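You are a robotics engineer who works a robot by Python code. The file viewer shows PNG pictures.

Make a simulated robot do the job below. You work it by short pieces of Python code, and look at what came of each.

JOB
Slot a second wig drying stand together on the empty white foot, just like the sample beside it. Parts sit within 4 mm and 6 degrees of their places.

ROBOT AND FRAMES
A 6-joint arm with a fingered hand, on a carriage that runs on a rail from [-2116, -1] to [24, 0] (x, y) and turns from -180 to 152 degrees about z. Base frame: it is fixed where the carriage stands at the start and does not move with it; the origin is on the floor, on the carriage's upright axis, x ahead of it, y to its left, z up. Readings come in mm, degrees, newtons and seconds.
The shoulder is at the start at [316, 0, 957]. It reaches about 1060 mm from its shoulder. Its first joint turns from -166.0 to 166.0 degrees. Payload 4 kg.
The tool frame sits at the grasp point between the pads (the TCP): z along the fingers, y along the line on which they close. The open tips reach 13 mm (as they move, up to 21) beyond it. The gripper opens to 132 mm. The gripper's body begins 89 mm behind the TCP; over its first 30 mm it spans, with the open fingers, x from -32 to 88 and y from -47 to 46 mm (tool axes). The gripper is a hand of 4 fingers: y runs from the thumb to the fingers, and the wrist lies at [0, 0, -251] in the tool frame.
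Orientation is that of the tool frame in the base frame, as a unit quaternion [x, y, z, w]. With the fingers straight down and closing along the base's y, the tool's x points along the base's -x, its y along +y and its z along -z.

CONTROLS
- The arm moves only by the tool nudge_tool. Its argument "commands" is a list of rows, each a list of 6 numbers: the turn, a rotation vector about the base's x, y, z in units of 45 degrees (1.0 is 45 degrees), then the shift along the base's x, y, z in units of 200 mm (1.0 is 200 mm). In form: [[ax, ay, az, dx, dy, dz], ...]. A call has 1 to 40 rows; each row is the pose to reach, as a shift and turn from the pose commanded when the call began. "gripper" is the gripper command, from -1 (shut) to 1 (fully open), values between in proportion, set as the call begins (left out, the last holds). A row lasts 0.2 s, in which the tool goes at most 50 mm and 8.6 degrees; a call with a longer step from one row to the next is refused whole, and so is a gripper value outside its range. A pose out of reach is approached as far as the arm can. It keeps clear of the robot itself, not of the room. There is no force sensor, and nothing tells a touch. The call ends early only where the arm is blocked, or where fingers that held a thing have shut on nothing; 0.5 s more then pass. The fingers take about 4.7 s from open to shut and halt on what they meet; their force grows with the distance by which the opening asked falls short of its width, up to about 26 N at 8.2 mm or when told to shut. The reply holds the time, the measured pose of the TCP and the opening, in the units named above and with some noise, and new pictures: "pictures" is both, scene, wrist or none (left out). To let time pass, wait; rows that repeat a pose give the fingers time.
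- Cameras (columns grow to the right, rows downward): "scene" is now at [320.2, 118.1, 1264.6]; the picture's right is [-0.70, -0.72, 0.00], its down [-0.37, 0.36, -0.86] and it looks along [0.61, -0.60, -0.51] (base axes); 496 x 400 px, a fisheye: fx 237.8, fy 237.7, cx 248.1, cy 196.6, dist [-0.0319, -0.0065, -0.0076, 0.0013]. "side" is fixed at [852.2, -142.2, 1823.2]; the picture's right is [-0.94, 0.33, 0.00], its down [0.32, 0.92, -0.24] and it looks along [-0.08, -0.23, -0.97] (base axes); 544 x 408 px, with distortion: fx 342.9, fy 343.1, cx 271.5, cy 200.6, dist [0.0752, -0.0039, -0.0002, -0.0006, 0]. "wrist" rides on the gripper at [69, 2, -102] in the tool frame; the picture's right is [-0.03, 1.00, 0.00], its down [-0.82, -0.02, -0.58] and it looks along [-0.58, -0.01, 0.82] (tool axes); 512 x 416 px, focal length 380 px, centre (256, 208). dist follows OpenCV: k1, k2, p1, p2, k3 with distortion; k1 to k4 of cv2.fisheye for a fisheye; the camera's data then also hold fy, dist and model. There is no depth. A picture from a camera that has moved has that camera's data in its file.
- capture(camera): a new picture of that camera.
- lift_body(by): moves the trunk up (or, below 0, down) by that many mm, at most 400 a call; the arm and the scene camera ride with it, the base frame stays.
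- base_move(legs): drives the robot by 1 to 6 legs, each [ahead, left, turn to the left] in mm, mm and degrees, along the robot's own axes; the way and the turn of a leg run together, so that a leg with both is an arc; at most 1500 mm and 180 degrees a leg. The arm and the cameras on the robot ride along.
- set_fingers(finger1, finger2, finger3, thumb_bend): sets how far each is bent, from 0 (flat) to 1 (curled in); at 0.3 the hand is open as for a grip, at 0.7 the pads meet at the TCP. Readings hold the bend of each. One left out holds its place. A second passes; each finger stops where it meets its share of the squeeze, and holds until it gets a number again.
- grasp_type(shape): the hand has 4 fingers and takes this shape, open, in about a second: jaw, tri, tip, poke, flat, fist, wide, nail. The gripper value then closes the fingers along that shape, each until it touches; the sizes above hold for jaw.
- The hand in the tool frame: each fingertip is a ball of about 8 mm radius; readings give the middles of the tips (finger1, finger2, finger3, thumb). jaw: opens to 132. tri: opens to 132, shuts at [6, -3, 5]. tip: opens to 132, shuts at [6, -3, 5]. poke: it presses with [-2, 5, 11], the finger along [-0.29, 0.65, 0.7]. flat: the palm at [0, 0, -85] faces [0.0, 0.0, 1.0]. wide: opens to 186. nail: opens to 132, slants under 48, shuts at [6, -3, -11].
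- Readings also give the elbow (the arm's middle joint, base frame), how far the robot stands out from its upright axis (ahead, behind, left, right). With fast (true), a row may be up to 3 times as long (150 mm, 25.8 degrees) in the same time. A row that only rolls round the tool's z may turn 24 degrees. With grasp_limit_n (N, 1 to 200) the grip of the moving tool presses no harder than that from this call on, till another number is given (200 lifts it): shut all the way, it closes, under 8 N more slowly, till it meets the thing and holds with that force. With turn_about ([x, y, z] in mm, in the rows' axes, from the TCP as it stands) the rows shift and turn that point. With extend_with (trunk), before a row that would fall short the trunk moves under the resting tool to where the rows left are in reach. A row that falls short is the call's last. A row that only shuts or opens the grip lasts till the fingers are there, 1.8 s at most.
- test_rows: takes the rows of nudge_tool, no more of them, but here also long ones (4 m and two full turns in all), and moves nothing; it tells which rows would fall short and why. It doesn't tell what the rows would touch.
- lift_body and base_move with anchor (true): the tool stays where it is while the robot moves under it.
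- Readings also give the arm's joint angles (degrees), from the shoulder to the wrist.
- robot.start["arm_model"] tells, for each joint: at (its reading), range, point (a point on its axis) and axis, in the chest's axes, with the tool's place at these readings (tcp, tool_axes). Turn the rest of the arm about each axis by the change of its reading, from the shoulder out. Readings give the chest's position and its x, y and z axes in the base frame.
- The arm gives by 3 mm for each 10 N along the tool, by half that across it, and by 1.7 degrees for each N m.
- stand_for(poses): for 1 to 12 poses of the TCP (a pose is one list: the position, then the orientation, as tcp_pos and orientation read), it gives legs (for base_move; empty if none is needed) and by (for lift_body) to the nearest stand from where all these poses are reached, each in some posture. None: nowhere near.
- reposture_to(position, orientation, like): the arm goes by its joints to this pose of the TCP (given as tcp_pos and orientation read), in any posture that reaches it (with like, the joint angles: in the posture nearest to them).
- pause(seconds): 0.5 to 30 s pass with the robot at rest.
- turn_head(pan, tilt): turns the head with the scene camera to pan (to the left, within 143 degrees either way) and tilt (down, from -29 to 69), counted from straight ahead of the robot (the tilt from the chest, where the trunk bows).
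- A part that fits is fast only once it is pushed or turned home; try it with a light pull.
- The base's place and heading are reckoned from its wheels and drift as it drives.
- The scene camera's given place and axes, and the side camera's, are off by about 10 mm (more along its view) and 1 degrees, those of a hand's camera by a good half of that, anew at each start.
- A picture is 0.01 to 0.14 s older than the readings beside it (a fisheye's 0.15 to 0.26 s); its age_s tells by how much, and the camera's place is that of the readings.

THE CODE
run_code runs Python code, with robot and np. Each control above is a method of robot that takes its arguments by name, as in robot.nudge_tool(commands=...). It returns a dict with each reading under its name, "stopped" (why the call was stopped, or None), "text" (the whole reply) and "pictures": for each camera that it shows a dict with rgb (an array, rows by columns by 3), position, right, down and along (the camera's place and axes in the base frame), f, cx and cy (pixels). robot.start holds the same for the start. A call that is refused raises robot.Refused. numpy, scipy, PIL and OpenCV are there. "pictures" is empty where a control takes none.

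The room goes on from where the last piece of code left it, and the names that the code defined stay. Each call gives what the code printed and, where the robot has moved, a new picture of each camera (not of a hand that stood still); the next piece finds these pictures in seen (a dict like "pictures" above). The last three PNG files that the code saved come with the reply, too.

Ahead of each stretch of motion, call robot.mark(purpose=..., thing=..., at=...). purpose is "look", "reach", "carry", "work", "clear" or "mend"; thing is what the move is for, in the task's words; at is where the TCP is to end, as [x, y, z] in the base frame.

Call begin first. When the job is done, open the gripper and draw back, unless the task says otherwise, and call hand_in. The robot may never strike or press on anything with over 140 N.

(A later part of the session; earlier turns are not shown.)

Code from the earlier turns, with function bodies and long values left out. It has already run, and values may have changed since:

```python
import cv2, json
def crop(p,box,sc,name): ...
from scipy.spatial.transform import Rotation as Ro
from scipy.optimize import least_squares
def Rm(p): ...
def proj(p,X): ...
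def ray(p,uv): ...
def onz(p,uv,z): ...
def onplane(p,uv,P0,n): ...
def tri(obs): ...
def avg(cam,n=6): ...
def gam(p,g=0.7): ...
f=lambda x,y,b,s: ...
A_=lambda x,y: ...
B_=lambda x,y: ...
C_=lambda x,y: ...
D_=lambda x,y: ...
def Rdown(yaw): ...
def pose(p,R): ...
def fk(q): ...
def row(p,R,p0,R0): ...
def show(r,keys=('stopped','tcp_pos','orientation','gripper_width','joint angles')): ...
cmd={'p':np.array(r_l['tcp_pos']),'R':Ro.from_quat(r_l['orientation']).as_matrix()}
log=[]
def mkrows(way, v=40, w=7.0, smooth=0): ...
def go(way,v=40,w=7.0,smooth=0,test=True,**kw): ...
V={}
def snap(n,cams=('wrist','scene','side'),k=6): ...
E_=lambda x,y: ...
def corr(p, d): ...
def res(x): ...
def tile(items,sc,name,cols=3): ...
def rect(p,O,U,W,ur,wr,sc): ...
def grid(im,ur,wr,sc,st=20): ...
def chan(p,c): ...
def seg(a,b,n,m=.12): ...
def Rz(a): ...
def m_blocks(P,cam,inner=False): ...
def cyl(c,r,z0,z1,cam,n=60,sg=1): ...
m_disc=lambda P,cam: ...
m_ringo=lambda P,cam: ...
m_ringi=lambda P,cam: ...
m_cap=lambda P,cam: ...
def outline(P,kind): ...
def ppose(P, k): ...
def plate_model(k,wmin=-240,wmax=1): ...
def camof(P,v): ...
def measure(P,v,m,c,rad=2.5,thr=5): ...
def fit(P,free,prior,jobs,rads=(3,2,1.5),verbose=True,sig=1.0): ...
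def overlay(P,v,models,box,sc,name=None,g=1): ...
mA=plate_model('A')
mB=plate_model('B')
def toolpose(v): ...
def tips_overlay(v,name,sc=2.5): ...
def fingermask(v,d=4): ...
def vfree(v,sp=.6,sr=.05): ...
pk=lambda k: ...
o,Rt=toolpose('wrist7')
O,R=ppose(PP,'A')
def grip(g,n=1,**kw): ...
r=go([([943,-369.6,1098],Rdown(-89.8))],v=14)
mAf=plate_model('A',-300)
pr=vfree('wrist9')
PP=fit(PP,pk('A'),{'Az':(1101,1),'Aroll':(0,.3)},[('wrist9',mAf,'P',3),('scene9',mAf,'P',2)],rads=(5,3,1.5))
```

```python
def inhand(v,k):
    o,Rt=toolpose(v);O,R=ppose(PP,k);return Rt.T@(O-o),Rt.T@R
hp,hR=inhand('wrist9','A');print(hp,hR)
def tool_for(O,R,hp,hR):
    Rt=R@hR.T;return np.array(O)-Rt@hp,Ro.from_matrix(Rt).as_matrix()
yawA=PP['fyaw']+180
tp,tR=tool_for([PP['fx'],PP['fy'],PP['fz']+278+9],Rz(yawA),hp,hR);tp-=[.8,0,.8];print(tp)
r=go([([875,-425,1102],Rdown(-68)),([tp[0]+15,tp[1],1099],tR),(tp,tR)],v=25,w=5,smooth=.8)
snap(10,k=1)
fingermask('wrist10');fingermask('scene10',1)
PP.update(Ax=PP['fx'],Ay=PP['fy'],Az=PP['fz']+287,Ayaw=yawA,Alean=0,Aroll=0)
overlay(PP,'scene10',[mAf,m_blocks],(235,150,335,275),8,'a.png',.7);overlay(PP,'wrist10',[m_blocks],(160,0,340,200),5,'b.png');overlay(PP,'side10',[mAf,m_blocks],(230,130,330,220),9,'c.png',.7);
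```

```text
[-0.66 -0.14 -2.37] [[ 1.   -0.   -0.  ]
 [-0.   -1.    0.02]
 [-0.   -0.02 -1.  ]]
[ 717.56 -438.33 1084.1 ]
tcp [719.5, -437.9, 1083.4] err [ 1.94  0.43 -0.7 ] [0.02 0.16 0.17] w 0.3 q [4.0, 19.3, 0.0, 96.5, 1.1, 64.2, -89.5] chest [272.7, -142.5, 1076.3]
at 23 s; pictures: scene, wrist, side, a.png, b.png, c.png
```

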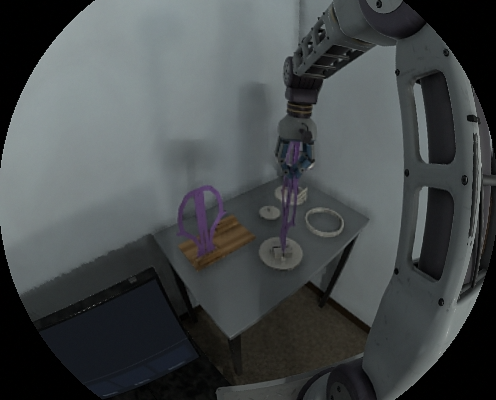

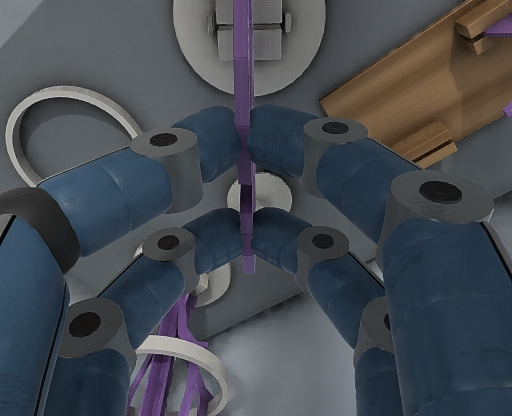

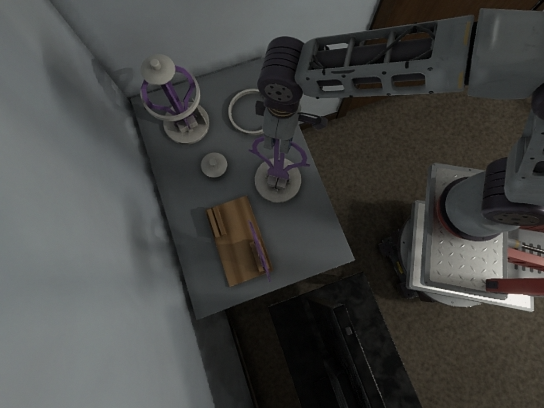

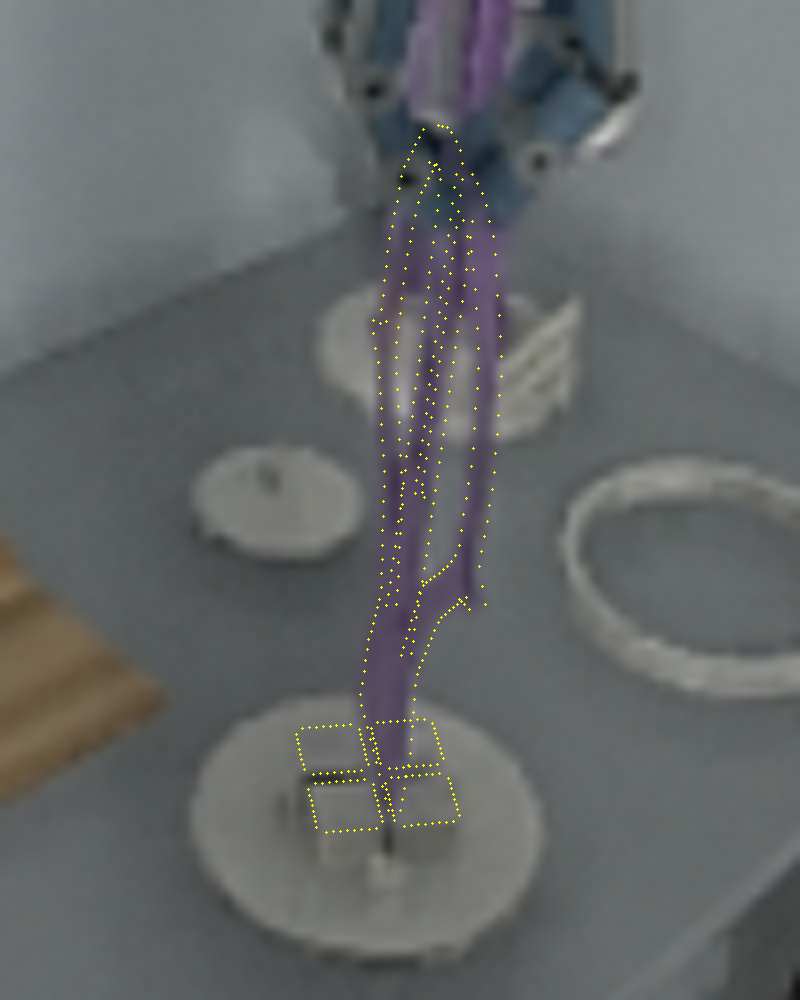

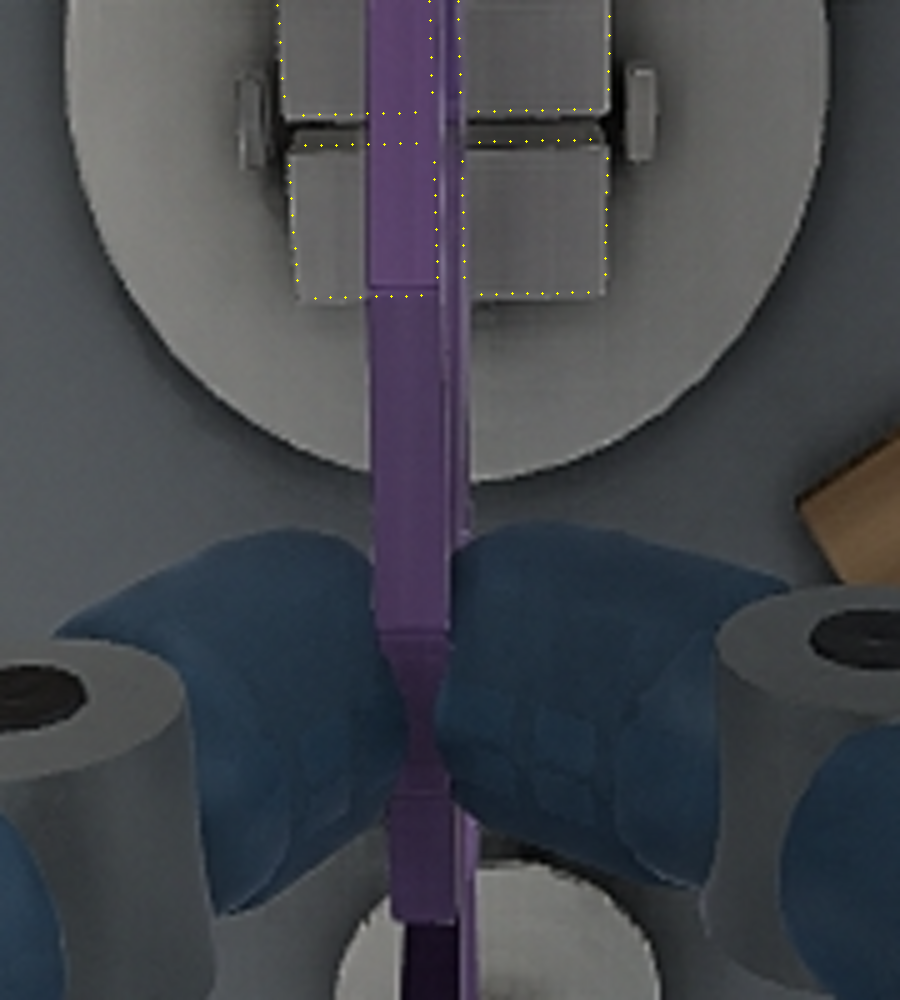

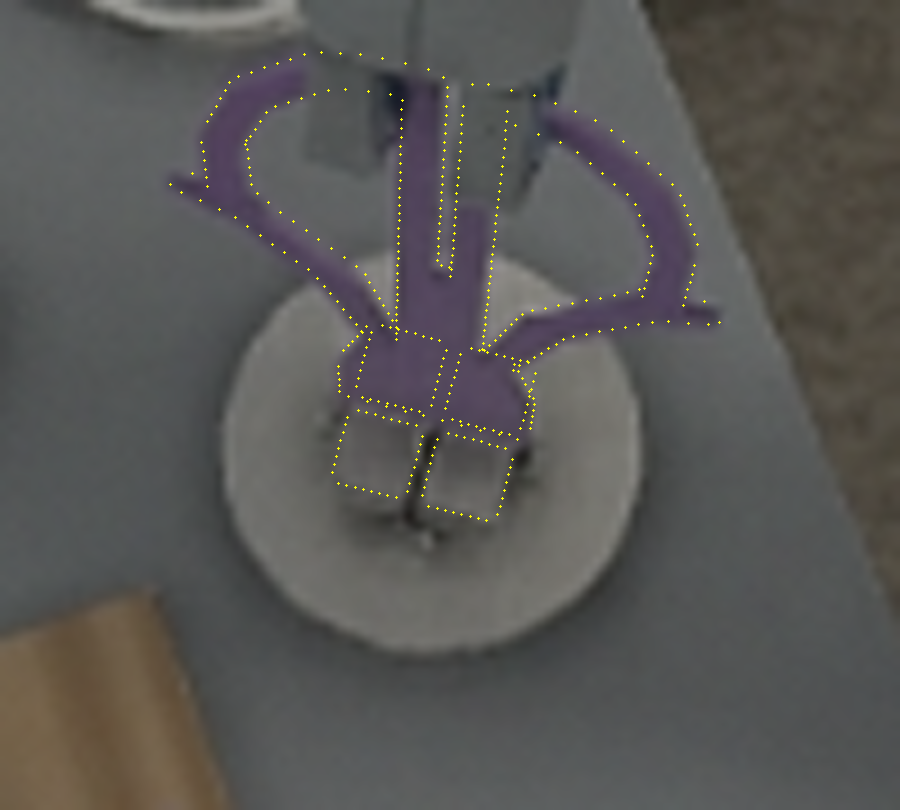

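```python
im=V['wrist10']['rgb']
for y in(8,35,50,75): print(y,im[y,231:238].astype(int).tolist(),im[y,247:257].astype(int).tolist())
def purplemask(v,d=3):
    m=(chan(V[v],'P')>10).astype(np.uint8);return cv2.dilate(m,np.ones((2*d+1,2*d+1),np.uint8))
shutmask=np.zeros((416,512),np.uint8)
cv2.fillPoly(shutmask,[np.array([(0,180),(125,130),(225,100),(275,100),(360,112),(512,180),(512,416),(0,416)])],1)
def sil_model(k,rows):
    rows=np.array(rows,float)
    def m(P,cam,v=None):
        o,i=outline(P,k[0]);o=np.array(o);o=np.r_[o,o[::-1]*[-1,1]];O,R=ppose(P,k);p=camof(P,m.v)
        Xs=[];Us=[]
        for sgn in(-1,1):
            X=np.c_[o[:,0],np.full(len(o),sgn*P['t']/2),o[:,1]]@R.T+O;u=proj(p,X);z=(X-p['position'])@p['along']
            t=(rows[:,None]-u[:-1,1])/(u[1:,1]-u[:-1,1]+1e-9);ok=(t>=0)&(t<=1)
            t3=(t/z[1:])/((1-t)/z[:-1]+t/z[1:]+1e-12)
            Us.append(np.where(ok,u[:-1,0]+t*(u[1:,0]-u[:-1,0]),np.nan));Xs.append(X[:-1]+t3[...,None]*(X[1:]-X[:-1]))
        U=np.hstack(Us);X=np.concatenate(Xs,1);ar=np.arange(len(rows));n=len(rows)
        return np.r_[X[ar,np.nanargmin(U,1)],X[ar,np.nanargmax(U,1)]],np.tile(p['down'],(2*n,1)),np.r_[np.tile(-p['right'],(n,1)),np.tile(p['right'],(n,1))]
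    return m
def locate(n,k,ref,extra=[],rads=(3,2,1.5),use=('scene','side'),mk=None):
    global PP
    w='wrist%d'%n;V[w]['mask']=shutmask|purplemask(w)
    pr=vfree(w,.8,.05)
    PP=fit(PP,list(pr),pr,[(w,)+j for j in ref],rads=(2.5,1.5))
    V[w]['mask']=shutmask*0
    sm=sil_model(k,list(range(3,100,2))+list(range(176,206,2))+list(range(258,272,2)));sm.v=w
    for c in use: fingermask(c+str(n),1)
    mk=mk or plate_model(k,-300,-25)
    PP=fit(PP,pk(k)+extra,{k+'z':(PP[k+'z'],1.0)},[(w,sm,'P',3)]+[(c+str(n),mk,'P',2) for c in use],rads=rads)
    return sm
ref=[(m,'L') for m in(m_blocks,m_disc,m_ringo,m_ringi)]
sm=locate(10,'A',ref,['H'])
def relfoot(k,yaw):
    O,R=ppose(PP,k);F=np.array([PP['fx'],PP['fy'],PP['fz']])
    print('top',(O-F)@Rz(yaw),'bottom',[(O+R@[u,0,-PP['H']]-F)@Rz(yaw) for u in(-30,0,30)])
relfoot('A',yawA);print(inhand('wrist10','A'))
overlay(PP,'wrist10',[m_blocks,sm],(200,0,300,110),9,'b.png');
```

```text
8 [[93, 91, 92], [98, 94, 100], [69, 59, 78], [89, 71, 103], [91, 69, 107], [91, 68, 106], [90, 66, 105]] [[69, 54, 84], [103, 89, 119], [65, 50, 84], [63, 48, 82], [85, 72, 99], [98, 90, 105], [89, 85, 91], [85, 83, 85], [84, 83, 84], [88, 87, 88]]
35 [[95, 93, 95], [103, 98, 106], [64, 53, 73], [90, 72, 104], [90, 68, 106], [90, 68, 106], [90, 68, 107]] [[80, 63, 96], [112, 98, 126], [75, 61, 89], [81, 65, 94], [73, 59, 86], [93, 83, 103], [94, 89, 100], [85, 83, 86], [86, 86, 86], [87, 87, 86]]
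50 [[98, 96, 98], [106, 101, 109], [62, 50, 71], [92, 73, 105], [91, 69, 106], [91, 69, 107], [91, 69, 107]] [[77, 60, 93], [112, 101, 128], [83, 71, 98], [76, 62, 91], [69, 55, 82], [102, 92, 114], [97, 89, 104], [82, 78, 85], [83, 82, 84], [83, 82, 84]]
75 [[102, 103, 102], [104, 103, 105], [119, 112, 123], [61, 50, 72], [73, 59, 88], [74, 59, 90], [75, 59, 90]] [[72, 57, 85], [74, 60, 85], [88, 75, 99], [66, 51, 77], [71, 58, 84], [99, 88, 109], [93, 86, 100], [105, 102, 108], [102, 102, 103], [102, 102, 102]]
wrist10_0=0.08(0.35) wrist10_1=-0.92(0.37) wrist10_2=-0.40(0.44) wrist10_3=0.03(0.05) wrist10_4=-0.02(0.04) wrist10_5=0.04(0.04)
[('wrist10', 57, -0.04, 0.26), ('wrist10', 32, 0.05, 0.09), ('wrist10', 28, 0.14, 0.14), ('wrist10', 28, -0.11, 0.14)]
Ax=719.99(0.43) Ay=-438.59(0.32) Az=1086.81(0.65) Ayaw=145.27(0.07) Alean=-0.08(0.04) Aroll=-0.07(0.25) H=278.16(2.98)
[('wrist10', 141, -0.01, 0.12), ('scene10', 180, -0.1, 0.23), ('side10', 233, 0.08, 0.16)]
top [ -0.83  -0.89 286.53] bottom [array([-30.52,  -1.33,   8.34]), array([-0.52, -1.3 ,  8.37]), array([29.48, -1.27,  8.41])]
(array([-0.99, -0.06, -2.8 ]), array([[ 1.  , -0.  , -0.  ],
       [-0.  , -1.  ,  0.01],
       [-0.  , -0.01, -1.  ]]))
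at 23 s; pictures: b.png
```

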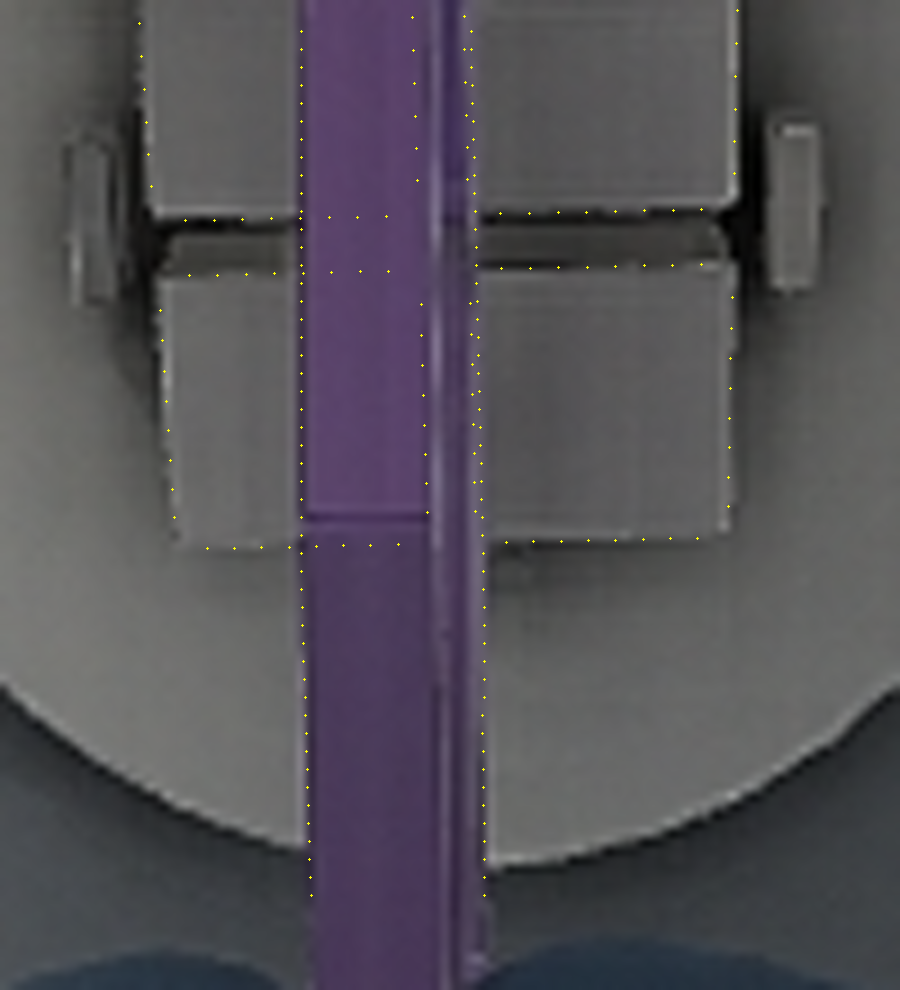

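```python
def edges(v,rows):
    I=chan(V[v],'P');out=[]
    for y in rows:
        p=I[y-2:y+3,220:275].mean(0);j=np.where(p>14)[0]
        if len(j)==0: out.append((np.nan,np.nan));continue
        a,b=j[0],j[-1];out.append((220+a-(p[a]-14)/(p[a]-p[a-1]),220+b+(p[b]-14)/(p[b]-p[b+1])))
    return np.array(out).T
rows=[5,15,25,35,45,55,65,75,85,95,180,195]
for v in('wrist8','wrist9','wrist10'): print(v);print(edges(v,rows))
I=chan(V['wrist10'],'L');p=camof(PP,'wrist10');F=np.array([PP['fx'],PP['fy'],PP['fz']])
for y in(6,14,38,50):
    print(y,I[y-1:y+2,212:224].mean(0).round(),I[y-1:y+2,277:287].mean(0).round())
    print(((onz(p,[(x,y) for x in(212,223,277,286,edges('wrist10',[y])[1,0])],PP['fz'])-F)@Rz(yawA))[:,1])
```

```text
wrist8
[[233.18 232.98 232.81 232.59 232.49 232.42 232.67 232.92 233.09 233.2  238.56 240.18]
 [257.19 257.22 256.86 256.75 256.51 256.18 255.93 256.53 257.87 257.41 257.7  257.67]]
wrist9
[[232.21 232.19 232.18 232.3  232.33 232.26 232.4  232.75 233.27 233.44 238.83 240.25]
 [249.35 249.59 250.7  251.1  251.27 251.32 251.33 251.24 251.   250.86 250.24 250.5 ]]
wrist10
[[232.84 232.78 232.94 232.83 232.84 232.91 233.38 233.67 233.85 234.01 238.33 251.45]
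 [251.52 252.05 250.83 252.17 252.25 252.26 252.53 252.3  251.68 252.34 254.34 254.69]]
6 [ 65.  62.  53.  70. 102.  97.  98.  97.  96.  97.  96.  96.] [ 96.  96.  97.  95. 133.  40.  48.  51.  52.  54.]
[ 32.73  22.82 -25.89 -34.02  -2.93]
14 [ 65.  41.  33.  29. 117.  98.  98.  98.  97.  97.  96.  96.] [ 94.  95.  96.  99. 118.  18.  15.  16.  70.  67.]
[ 33.29  23.27 -25.98 -34.2   -3.2 ]
38 [ 68.  58.  57.  53.  43.  58. 124. 105. 104. 103. 103. 102.] [ 93.  95.  94. 105.  82.  44.  52.  55.  60.  64.]
[ 35.02  24.66 -26.25 -34.74  -2.91]
50 [ 97.  93.  89.  86.  84.  77.  89. 111. 103. 102. 101. 103.] [ 94.  95.  94. 108.  78.  65.  72.  75.  77.  82.]
[ 35.93  25.4  -26.39 -35.03  -2.75]
at 23 s; pictures: none, as the robot has not moved
```

```python
def shift(d,yaw,k,v=4,**kw):
    dd=Rz(yaw)@np.array(d,float)
    r=go([(cmd['p']+dd,cmd['R'])],v=v,**kw)
    for a,x in zip('xyz',dd): PP[k+a]+=x
    return r
r=shift([.5,1.3,-6],yawA,'A')
snap(11,k=1)
sm=locate(11,'A',ref);relfoot('A',yawA);print(edges('wrist11',rows))
overlay(PP,'wrist11',[m_blocks],(200,0,300,110),9,'b.png');
```

```text
tcp [715.9, -439.2, 1079.5] err [-0.51 -0.09  1.4 ] [0.02 0.16 0.17] w 0.3 q [4.2, 19.5, 0.0, 97.0, 1.1, 63.6, -89.7] chest [272.7, -142.6, 1076.3]
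wrist11_0=0.84(0.35) wrist11_1=-0.56(0.36) wrist11_2=-0.01(0.42) wrist11_3=0.02(0.05) wrist11_4=0.02(0.04) wrist11_5=0.02(0.04)
[('wrist11', 59, -0.06, 0.22), ('wrist11', 32, -0.01, 0.06), ('wrist11', 28, 0.08, 0.09), ('wrist11', 27, 0.01, 0.08)]
Ax=718.51(0.43) Ay=-441.23(0.32) Az=1080.80(0.62) Ayaw=145.19(0.07) Alean=-0.18(0.04) Aroll=-0.32(0.24)
[('wrist11', 141, -0.01, 0.16), ('scene11', 180, -0.06, 0.24), ('side11', 230, 0.05, 0.16)]
top [ -1.12   2.11 280.53] bottom [array([-29.55,   1.27,   2.2 ]), array([0.45, 1.25, 2.37]), array([30.45,  1.24,  2.54])]
[[232.6  232.62 232.65 232.64 232.64 232.74 233.17 233.57 233.72 233.93 238.02 251.67]
 [251.6  251.89 251.79 251.98 252.13 252.11 252.6  252.66 252.34 252.75 254.37 254.58]]
at 24 s; pictures: scene, wrist, side, b.png
```

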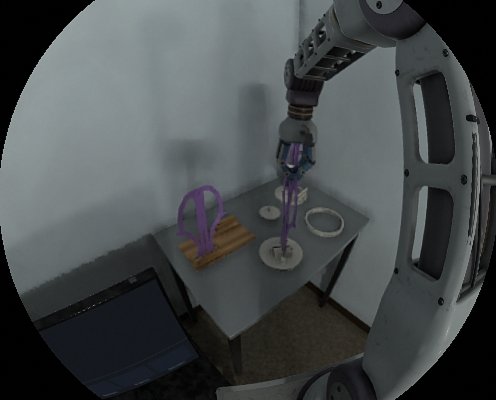

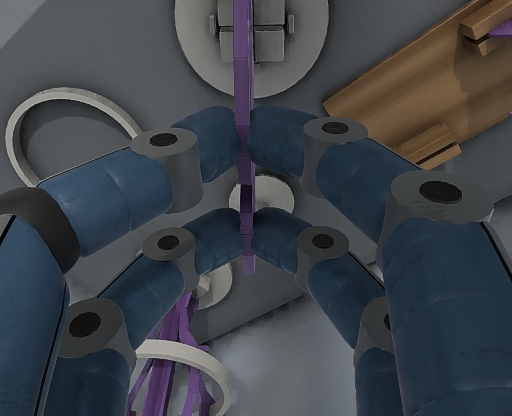

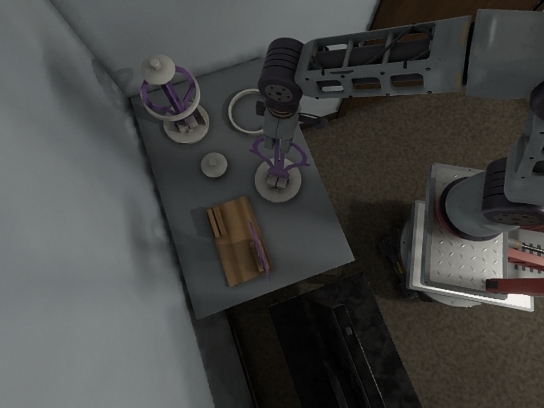

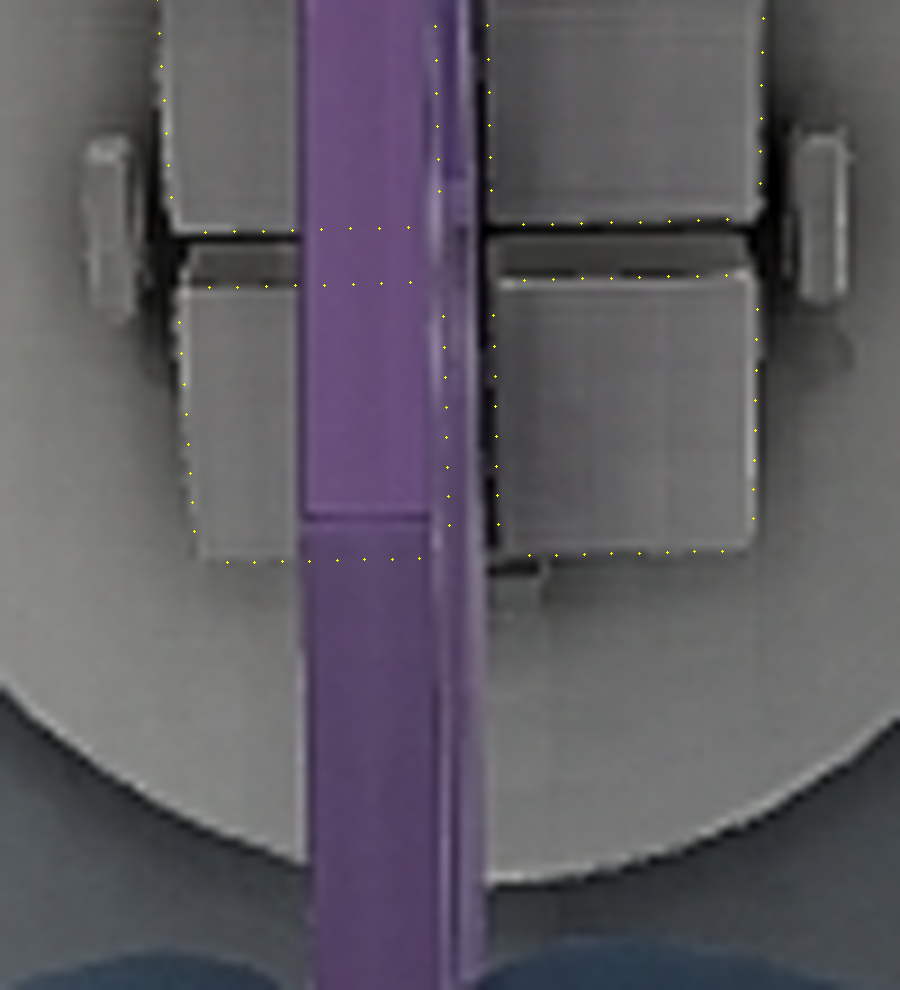

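```python
print(np.abs(seen['wrist']['rgb']-V['wrist11']['rgb']).mean(),seen['wrist']['position'],V['wrist11']['position'])
def ik(p,R,rr):
    Ca=np.array(rr['chest axes']).T;c=np.array(rr['chest position']);q0=np.array(rr['joint angles'],float)
    def e(q):
        a,b=fk(q);return np.r_[Ca@a+c-p,5*Ro.from_matrix(Ca@b@R.T).as_rotvec(degrees=True),q[2]]
    return least_squares(e,q0).x
for c,rr in log:
    q=ik(c['p'],c['R'],rr);print(q,np.array(rr['joint angles'])-q,rr['clock'],rr['robot x, y, heading'],rr['chest axes'][0])
snap(12,k=1)
sm=locate(12,'A',ref);relfoot('A',yawA)
```

```text
9.782458 [ 660.6 -401.5 1181.4] [ 660.6 -401.5 1181.4]
[  20.35   -2.41   -0.    113.86   -0.     68.55 -120.24] [-0.05  0.01  0.   -0.26  0.    0.25  0.04] 8.0 [25.1, 0.2, -30.0] [0.8668, -0.4986, 0.0]
[   1.83   14.74   -0.     98.21   -0.     67.05 -113.73] [-0.13 -0.04  0.   -0.21  0.    0.25  0.13] 9.7 [25.1, 0.2, -30.0] [0.8668, -0.4986, 0.0]
[ -6.71  31.25  -0.    73.43  -0.    75.31 -56.19] [-0.09  0.15  0.   -0.43 -0.2   0.59  0.09] 12.0 [25.1, 0.2, -30.0] [0.8668, -0.4986, 0.0]
[-10.95  47.67   0.    46.26  -0.    86.07 -18.95] [-0.15  0.33 -0.   -0.76 -0.1   0.73  0.25] 13.9 [25.2, 0.2, -30.0] [0.8668, -0.4986, 0.0]
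[-11.2   45.85  -0.    56.9   -0.    77.24 -18.9 ] [-0.1   0.15  0.   -0.5  -0.1   0.56  0.4 ] 16.3 [25.2, 0.2, -30.0] [0.8668, -0.4986, 0.0]
[-11.2   45.85  -0.    56.9   -0.    77.24 -18.9 ] [-0.1   0.15  0.   -0.4  -0.1   0.46  0.4 ] 18.2 [25.2, 0.2, -30.0] [0.8668, -0.4986, 0.0]
[-11.2   45.31  -0.    50.26  -0.    84.43 -18.9 ] [-0.1   0.29  0.   -0.66 -0.1   0.67  0.4 ] 19.8 [25.2, 0.2, -30.0] [0.8668, -0.4986, 0.0]
[  4.21  19.23   0.    96.63   1.17  63.93 -89.65] [-0.21  0.07 -0.   -0.13 -0.07  0.27  0.15] 23.0 [25.2, 0.2, -30.0] [0.8668, -0.4986, 0.0]
[  4.34  19.44  -0.    97.29   1.18  63.07 -89.8 ] [-0.14  0.06  0.   -0.29 -0.08  0.53  0.1 ] 24.1 [25.2, 0.2, -30.0] [0.8668, -0.4986, 0.0]
wrist12_0=0.83(0.35) wrist12_1=-0.56(0.36) wrist12_2=-0.01(0.42) wrist12_3=0.02(0.05) wrist12_4=0.02(0.04) wrist12_5=0.02(0.04)
[('wrist12', 59, -0.06, 0.22), ('wrist12', 32, -0.0, 0.05), ('wrist12', 28, 0.07, 0.09), ('wrist12', 27, 0.01, 0.07)]
Ax=718.18(0.45) Ay=-440.98(0.33) Az=1080.89(0.62) Ayaw=145.21(0.07) Alean=-0.17(0.04) Aroll=-0.14(0.25)
[('wrist12', 142, -0.02, 0.16), ('scene12', 180, -0.08, 0.23), ('side12', 234, 0.09, 0.17)]
top [ -0.71   2.1  280.61] bottom [array([-30.03,   1.28,   2.38]), array([-0.03,  1.27,  2.45]), array([29.97,  1.26,  2.52])]
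at 24 s; pictures: none, as the robot has not moved
```

```python
r=shift([0,-1.3,-1],yawA,'A',v=1.2)
snap(13,k=1)
sm=locate(13,'A',ref);relfoot('A',yawA);print(edges('wrist13',rows))
overlay(PP,'wrist13',[m_blocks],(200,0,300,110),9,'b.png');
```

```text
tcp [717.5, -438.7, 1076.9] err [ 0.35 -0.66 -0.2 ] [0.02 0.16 0.17] w 0.3 q [4.1, 19.6, 0.0, 97.1, 1.1, 63.4, -89.6] chest [272.8, -142.6, 1076.2]
wrist13_0=0.30(0.35) wrist13_1=-0.05(0.36) wrist13_2=-0.20(0.42) wrist13_3=0.00(0.05) wrist13_4=-0.00(0.04) wrist13_5=0.01(0.04)
[('wrist13', 60, -0.11, 0.15), ('wrist13', 32, 0.06, 0.07), ('wrist13', 28, 0.01, 0.04), ('wrist13', 27, -0.01, 0.07)]
Ax=719.67(0.43) Ay=-439.51(0.33) Az=1079.91(0.65) Ayaw=145.20(0.07) Alean=-0.00(0.04) Aroll=-0.35(0.24)
[('wrist13', 142, -0.03, 0.16), ('scene13', 177, -0.08, 0.36), ('side13', 234, 0.06, 0.17)]
top [ -1.09   0.04 279.63] bottom [array([-29.4 ,   0.05,   1.3 ]), array([0.6 , 0.04, 1.48]), array([30.6 ,  0.02,  1.66])]
[[232.64 232.68 232.71 232.7  232.73 232.78 233.2  233.57 233.85 234.18 238.22 252.04]
 [251.35 251.51 251.36 251.44 251.76 251.74 252.24 252.52 252.09 252.24 254.31 254.43]]
at 25 s; pictures: scene, wrist, side, b.png
```

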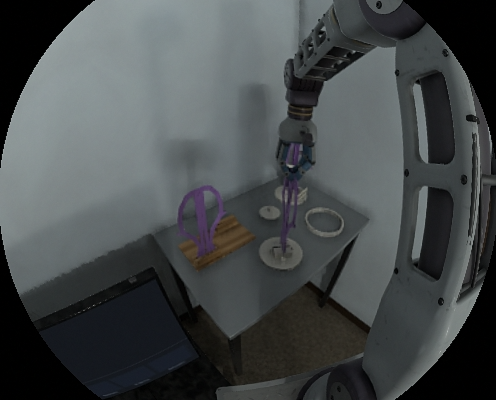

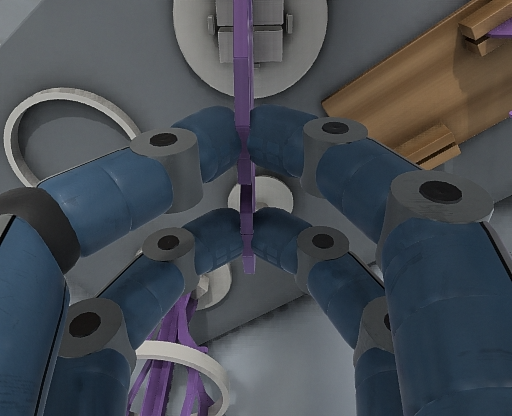

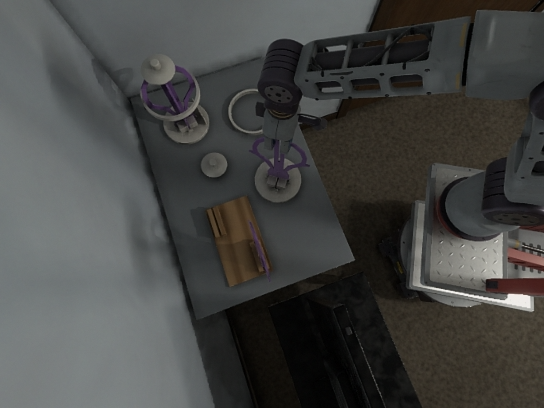

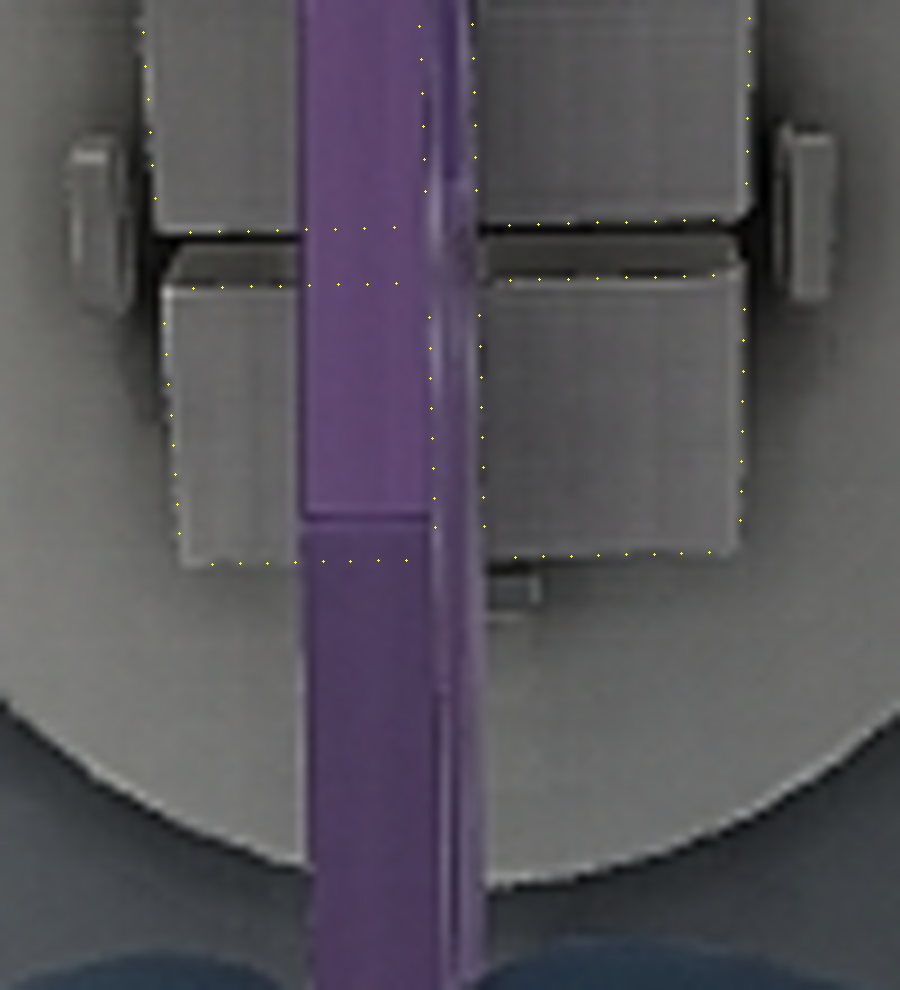

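```python
r=shift([0,0,-6.5],yawA,'A',v=2.2)
snap(14,k=1)
sm=locate(14,'A',ref);relfoot('A',yawA);print(edges('wrist14',rows),inhand('wrist14','A'))
tile([(V[v]['rgb'],(200,0,300,290)) for v in('wrist13','wrist14')],4,'b.png',2)
```

```text
tcp [717.6, -439.1, 1071.9] err [ 0.45 -1.06  1.3 ] [0.02 0.16 0.17] w 0.3 q [4.1, 19.9, 0.0, 97.7, 1.1, 62.5, -89.6] chest [272.7, -142.5, 1076.3]
wrist14_0=0.09(0.34) wrist14_1=-0.67(0.36) wrist14_2=0.37(0.44) wrist14_3=0.01(0.05) wrist14_4=0.02(0.04) wrist14_5=-0.01(0.04)
[('wrist14', 61, -0.14, 0.27), ('wrist14', 31, 0.03, 0.1), ('wrist14', 21, -0.05, 0.07), ('wrist14', 27, 0.03, 0.08)]
Ax=719.46(0.44) Ay=-439.34(0.33) Az=1073.41(0.64) Ayaw=145.14(0.07) Alean=0.09(0.04) Aroll=-0.26(0.25)
[('wrist14', 142, -0.01, 0.16), ('scene14', 180, -0.13, 0.25), ('side14', 230, 0.05, 0.16)]
top [ -0.82   0.02 273.13] bottom [array([-29.56,   0.5 ,  -5.16]), array([ 0.44,  0.46, -5.03]), array([30.44,  0.42, -4.89])]
[[232.43 232.39 232.52 232.46 232.5  232.5  233.01 233.46 233.75 233.99 237.96 251.51]
 [251.2  251.38 251.16 251.26 251.6  251.45 251.7  251.96 251.52 251.68 254.   254.3 ]] (array([-1.22, -0.15, -1.9 ]), array([[ 1.  , -0.  , -0.  ],
       [-0.  , -1.  ,  0.02],
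       [-0.  , -0.02, -1.  ]]))
at 26 s; pictures: scene, wrist, side, b.png
```

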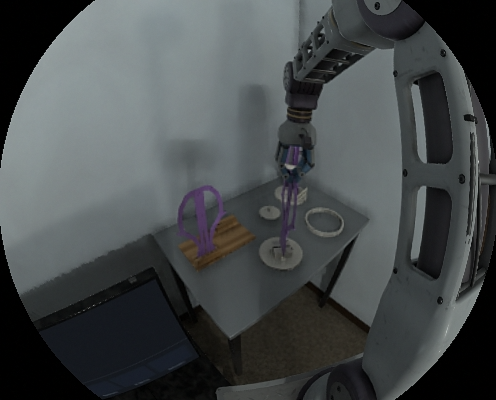

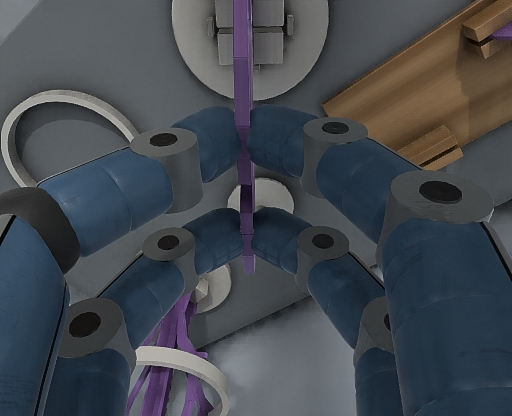

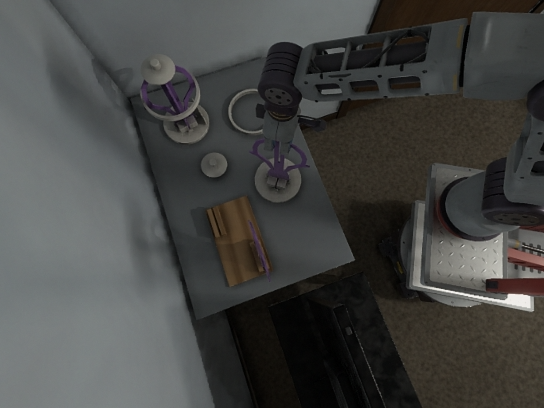

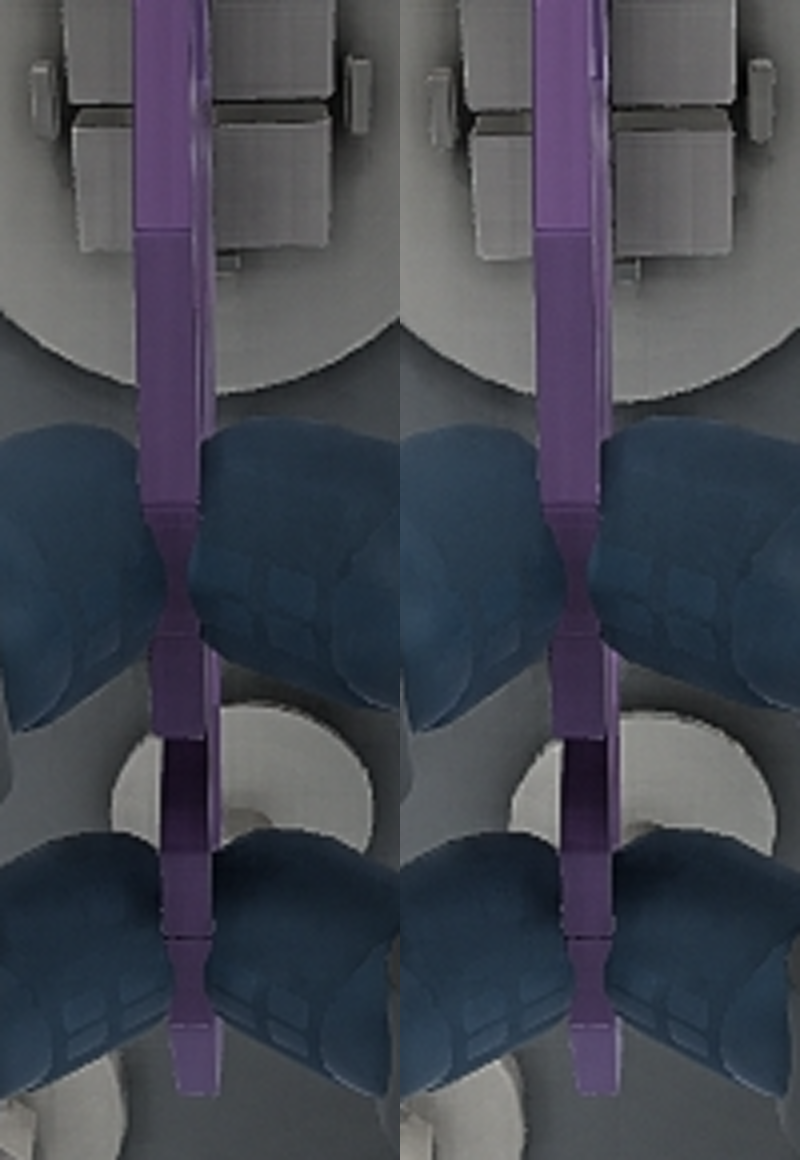

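```python
c=onz(camof(PP,'wrist6'),[E_(508,668),E_(750,668)],773);print(c)
PP.update(sx=c[:,0].mean(),sy=c[:,1].mean())
m_sdisc=lambda P,cam:cyl((P['sx'],P['sy']),P['fr'],P['tz'],P['fdz'],cam)
PP=fit(PP,['sx','sy'],{},[(v,m_sdisc,'L') for v in('wrist3','wrist4','wrist5','wrist6','side3')],rads=(6,3,1.5))
PP.update(srx=PP['sx'],sry=PP['sy'],srz=937)
m_sro=lambda P,cam:cyl((P['srx'],P['sry']),P['ro'],P['srz'],P['srz']+16,cam)
m_sri=lambda P,cam:cyl((P['srx'],P['sry']),P['ri'],P['srz'],P['srz']+16,cam,sg=-1)
PP=fit(PP,['srx','sry','srz'],{},[(v,m,'L') for v in('wrist3','wrist5','wrist6','side3') for m in(m_sro,m_sri)],rads=(5,3,1.5))
robot.mark(purpose="work",thing="purple frame with the slot at its top",at=[float(x) for x in cmd['p']-[0,0,24]])
r=shift([-.2,0,-24],yawA,'A',v=4)
snap(15,k=1)
PP['Az']+=1
sm=locate(15,'A',ref,mk=plate_model('A',-240,-25));relfoot('A',yawA);print(inhand('wrist15','A'))
tile([(V[v]['rgb'],(200,0,300,290)) for v in('wrist14','wrist15')],4,'b.png',2)
```

```text
[[ 864.01 -719.27  773.  ]
 [1012.52 -720.41  773.  ]]
sx=937.80(0.19) sy=-729.15(0.23)
[('wrist3', 51, 0.0, 0.07), ('wrist4', 36, -0.07, 0.12), ('wrist5', 48, -0.04, 0.1), ('wrist6', 44, -0.04, 0.09), ('side3', 51, 0.11, 0.18)]
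srx=937.76(0.20) sry=-729.39(0.34) srz=940.07(0.28)
[('wrist3', 38, -0.01, 0.08), ('wrist3', 33, -0.09, 0.15), ('wrist5', 42, -0.1, 0.11), ('wrist5', 36, 0.01, 0.11), ('wrist6', 25, 0.01, 0.06), ('wrist6', 30, -0.04, 0.14), ('side3', 33, -0.01, 0.09), ('side3', 35, -0.01, 0.18)]
tcp [717.7, -438.5, 1051.1] err [ 0.38 -0.35  4.5 ] [-0.02  0.05  0.17] w 0.4 q [4.1, 21.0, 0.0, 99.4, 1.1, 59.5, -89.7] chest [272.5, -142.4, 1076.4]
wrist15_0=0.87(0.33) wrist15_1=0.19(0.35) wrist15_2=-0.31(0.45) wrist15_3=-0.00(0.05) wrist15_4=0.00(0.04) wrist15_5=0.03(0.04)
[('wrist15', 64, 0.12, 0.23), ('wrist15', 28, 0.12, 0.14), ('wrist15', 15, 0.11, 0.13), ('wrist15', 25, -0.08, 0.08)]
Traceback (most recent call last):
  File "code21", line 30, in locate
    PP=fit(PP,pk(k)+extra,{k+'z':(PP[k+'z'],1.0)},[(w,sm,'P',3)]+[(c+str(n),mk,'P',2) for c in use],rads=rads)
  File "code14", line 81, in fit
    ms=[measure(P,v,m,c,rad,*rest) for v,m,c,*rest in jobs]
        ~~~~~~~^^^^^^^^^^^^^^^^^^^
  File "code14", line 65, in measure
    p=camof(P,v);X,T,N=m(P,p['position']);u=proj(p,X);t=proj(p,X+T*.2)-u;n=np.c_[-t[:,1],t[:,0]];n/=np.linalg.norm(n,axis=1,keepdims=True)
                       ~^^^^^^^^^^^^^^^^^
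  File "code21", line 19, in m
    return np.r_[X[ar,np.nanargmin(U,1)],X[ar,np.nanargmax(U,1)]],np.tile(p['down'],(2*n,1)),np.r_[np.tile(-p['right'],(n,1)),np.tile(p['right'],(n,1))]
                      ~~~~~~~~~~~~^^^^^
ValueError: All-NaN slice encountered
at 28 s; pictures: scene, wrist, side
```

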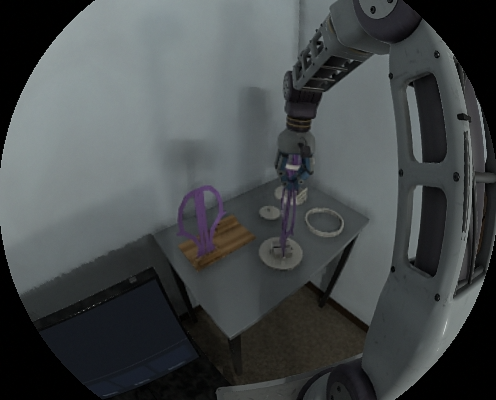

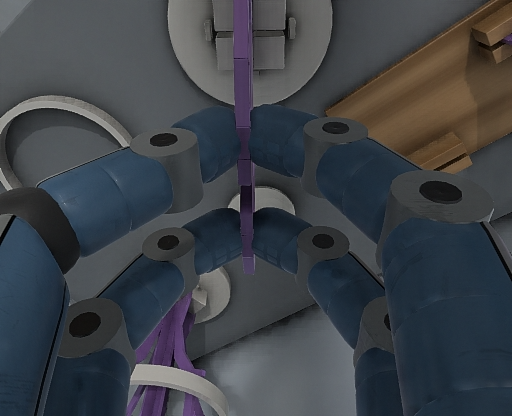

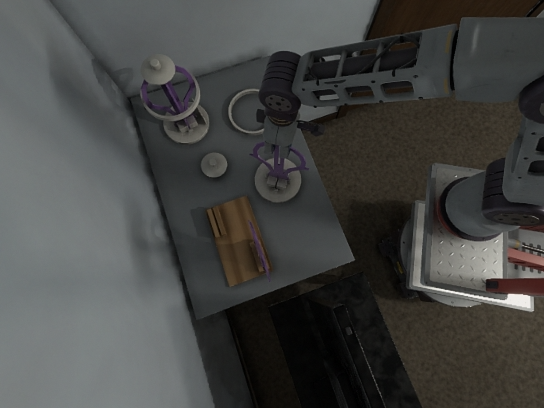

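```python
PP['Az']=1053.3
sm=locate(15,'A',ref,mk=plate_model('A',-240,-25));relfoot('A',yawA)
assert abs(PP['Az']-1053.6)<2
robot.mark(purpose="clear",thing="purple frame with the slot at its top",at=[718,-438,1090])
r=go([(cmd['p']+[0,0,4],cmd['R'])],v=1.5,gripper=-0.25)
r=go([([722,-432,1092],Rdown(-36))],v=20)
snap(16,k=1)
```

```text
wrist15_0=0.87(0.33) wrist15_1=0.19(0.35) wrist15_2=-0.31(0.45) wrist15_3=-0.00(0.05) wrist15_4=0.00(0.04) wrist15_5=0.03(0.04)
[('wrist15', 64, 0.12, 0.23), ('wrist15', 28, 0.12, 0.14), ('wrist15', 15, 0.11, 0.13), ('wrist15', 25, -0.08, 0.08)]
Ax=719.22(0.52) Ay=-439.17(0.39) Az=1053.30(0.68) Ayaw=145.08(0.07) Alean=0.09(0.04) Aroll=-0.04(0.33)
[('wrist15', 141, 0.01, 0.15), ('scene15', 176, -0.09, 0.3), ('side15', 207, 0.04, 0.17)]
top [ -0.53   0.02 253.03] bottom [array([-30.33,   0.53, -25.16]), array([ -0.33,   0.46, -25.13]), array([ 29.67,   0.39, -25.11])]
tcp [717.8, -438.6, 1051.1] err [ 0.48 -0.45  0.5 ] [-0.02  0.05  0.17] w 50.0 q [4.1, 20.9, 0.0, 99.5, 1.1, 59.5, -89.6] chest [272.7, -142.6, 1076.3]
tcp [723.4, -431.0, 1093.4] err [1.4 1.  1.4] [-0.14 -0.07 -0.  ] w 50.0 q [2.7, 18.9, 0.0, 95.6, -0.1, 65.5, -86.7] chest [272.7, -142.6, 1076.3]
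at 32 s; pictures: scene, wrist, side
```

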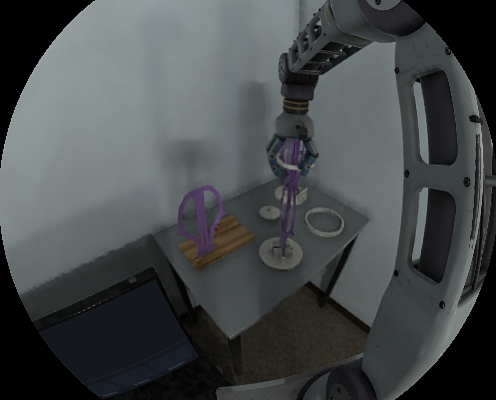

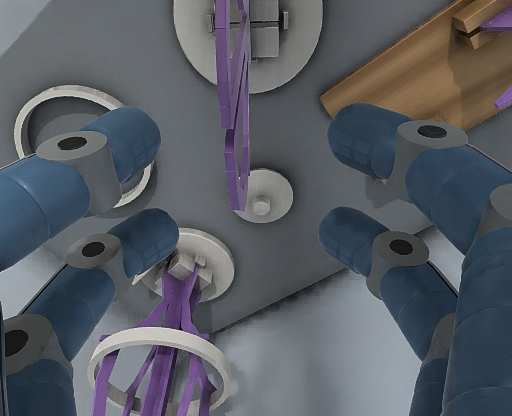

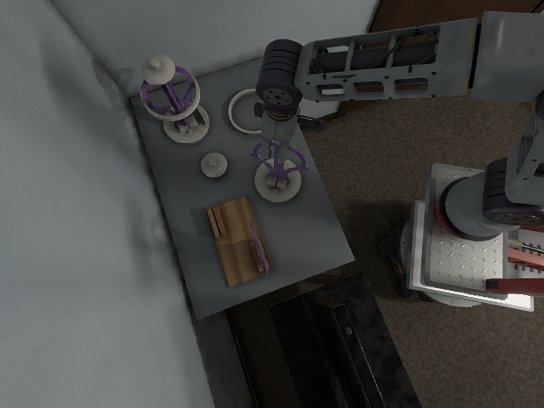

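```python
PP['H']=280
def refcam(v,ref,rads=(2.5,1.5)):
    global PP
    fingermask(v,6);fmk=V[v]['mask'].copy();V[v]['mask']=fmk|purplemask(v);pr=vfree(v,.7,.05)
    PP=fit(PP,list(pr),pr,[(v,)+j for j in ref],rads=rads);V[v]['mask']=fmk
ref2=ref+[(m,'L') for m in(m_cap,m_sdisc,m_sro)]
refcam('wrist16',ref2);fingermask('scene16',1);fingermask('side16',1)
PP=fit(PP,pk('A'),{'Az':(1053.4,.5),'Aroll':(0,.05)},[('wrist16',mA,'P',3),('scene16',mA,'P',2),('side16',mA,'P',2)]);relfoot('A',yawA)
robot.mark(purpose="reach",thing="purple frame with the slot at its bottom",at=[852,-229.6,1047.5])
r=go([([852,-229.6,1085],Rdown(-90))])
snap(17,k=1)
refcam('wrist17',ref2);fingermask('scene17',1);fingermask('side17',1)
PP=fit(PP,pk('B'),{'Bz':(1050.5,.5),'Broll':(0,.05)},[('wrist17',mB,'P',3),('scene17',mB,'P',2),('scene16',mB,'P',2),('wrist0',mB,'P',3),('wrist4',mB,'P',3)])
overlay(PP,'wrist17',[mA,mB,m_disc],(0,0,512,416),2.5,'a.png');
```

```text
wrist16_0=0.30(0.34) wrist16_1=0.03(0.36) wrist16_2=0.00(0.32) wrist16_3=-0.00(0.04) wrist16_4=0.01(0.04) wrist16_5=0.04(0.03)
[('wrist16', 45, 0.1, 0.19), ('wrist16', 28, 0.03, 0.12), ('wrist16', 30, -0.02, 0.09), ('wrist16', 25, -0.05, 0.13), ('wrist16', 27, 0.04, 0.08), ('wrist16', 30, 0.04, 0.07), ('wrist16', 21, -0.0, 0.16)]
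Ax=718.89(0.19) Ay=-439.49(0.19) Az=1053.46(0.37) Ayaw=145.26(0.11) Alean=-0.06(0.06) Aroll=-0.01(0.05)
[('wrist16', 116, 0.07, 0.19), ('scene16', 201, -0.13, 0.3), ('side16', 220, -0.06, 0.17)]
top [ -0.44   0.47 253.18] bottom [array([-30.4 ,   0.16, -26.82]), array([ -0.4 ,   0.18, -26.82]), array([ 29.6 ,   0.2 , -26.81])]
tcp [853.8, -229.3, 1086.7] err [1.8 0.3 1.7] [-0.08  0.08 -0.  ] w 50.0 q [-21.6, 26.2, 0.0, 85.4, -0.1, 68.5, -8.3] chest [272.7, -142.5, 1076.3]
wrist17_0=-0.68(0.40) wrist17_1=-0.47(0.39) wrist17_2=0.35(0.51) wrist17_3=0.04(0.04) wrist17_4=-0.04(0.04) wrist17_5=0.01(0.04)
[('wrist17', 33, -0.12, 0.12), ('wrist17', 26, 0.03, 0.07), ('wrist17', 44, -0.01, 0.05), ('wrist17', 46, -0.02, 0.07), ('wrist17', 40, 0.04, 0.15), ('wrist17', 41, 0.05, 0.11), ('wrist17', 1, 0.07, 0.07)]
Bx=846.50(0.09) By=-229.65(0.14) Bz=1050.35(0.21) Byaw=90.05(0.10) Blean=-1.64(0.06) Broll=-0.02(0.04)
[('wrist17', 118, -0.03, 0.16), ('scene17', 253, 0.06, 0.15), ('scene16', 251, 0.04, 0.15), ('wrist0', 185, 0.07, 0.14), ('wrist4', 82, 0.13, 0.31)]
at 34 s; pictures: scene, wrist, side, a.png
```

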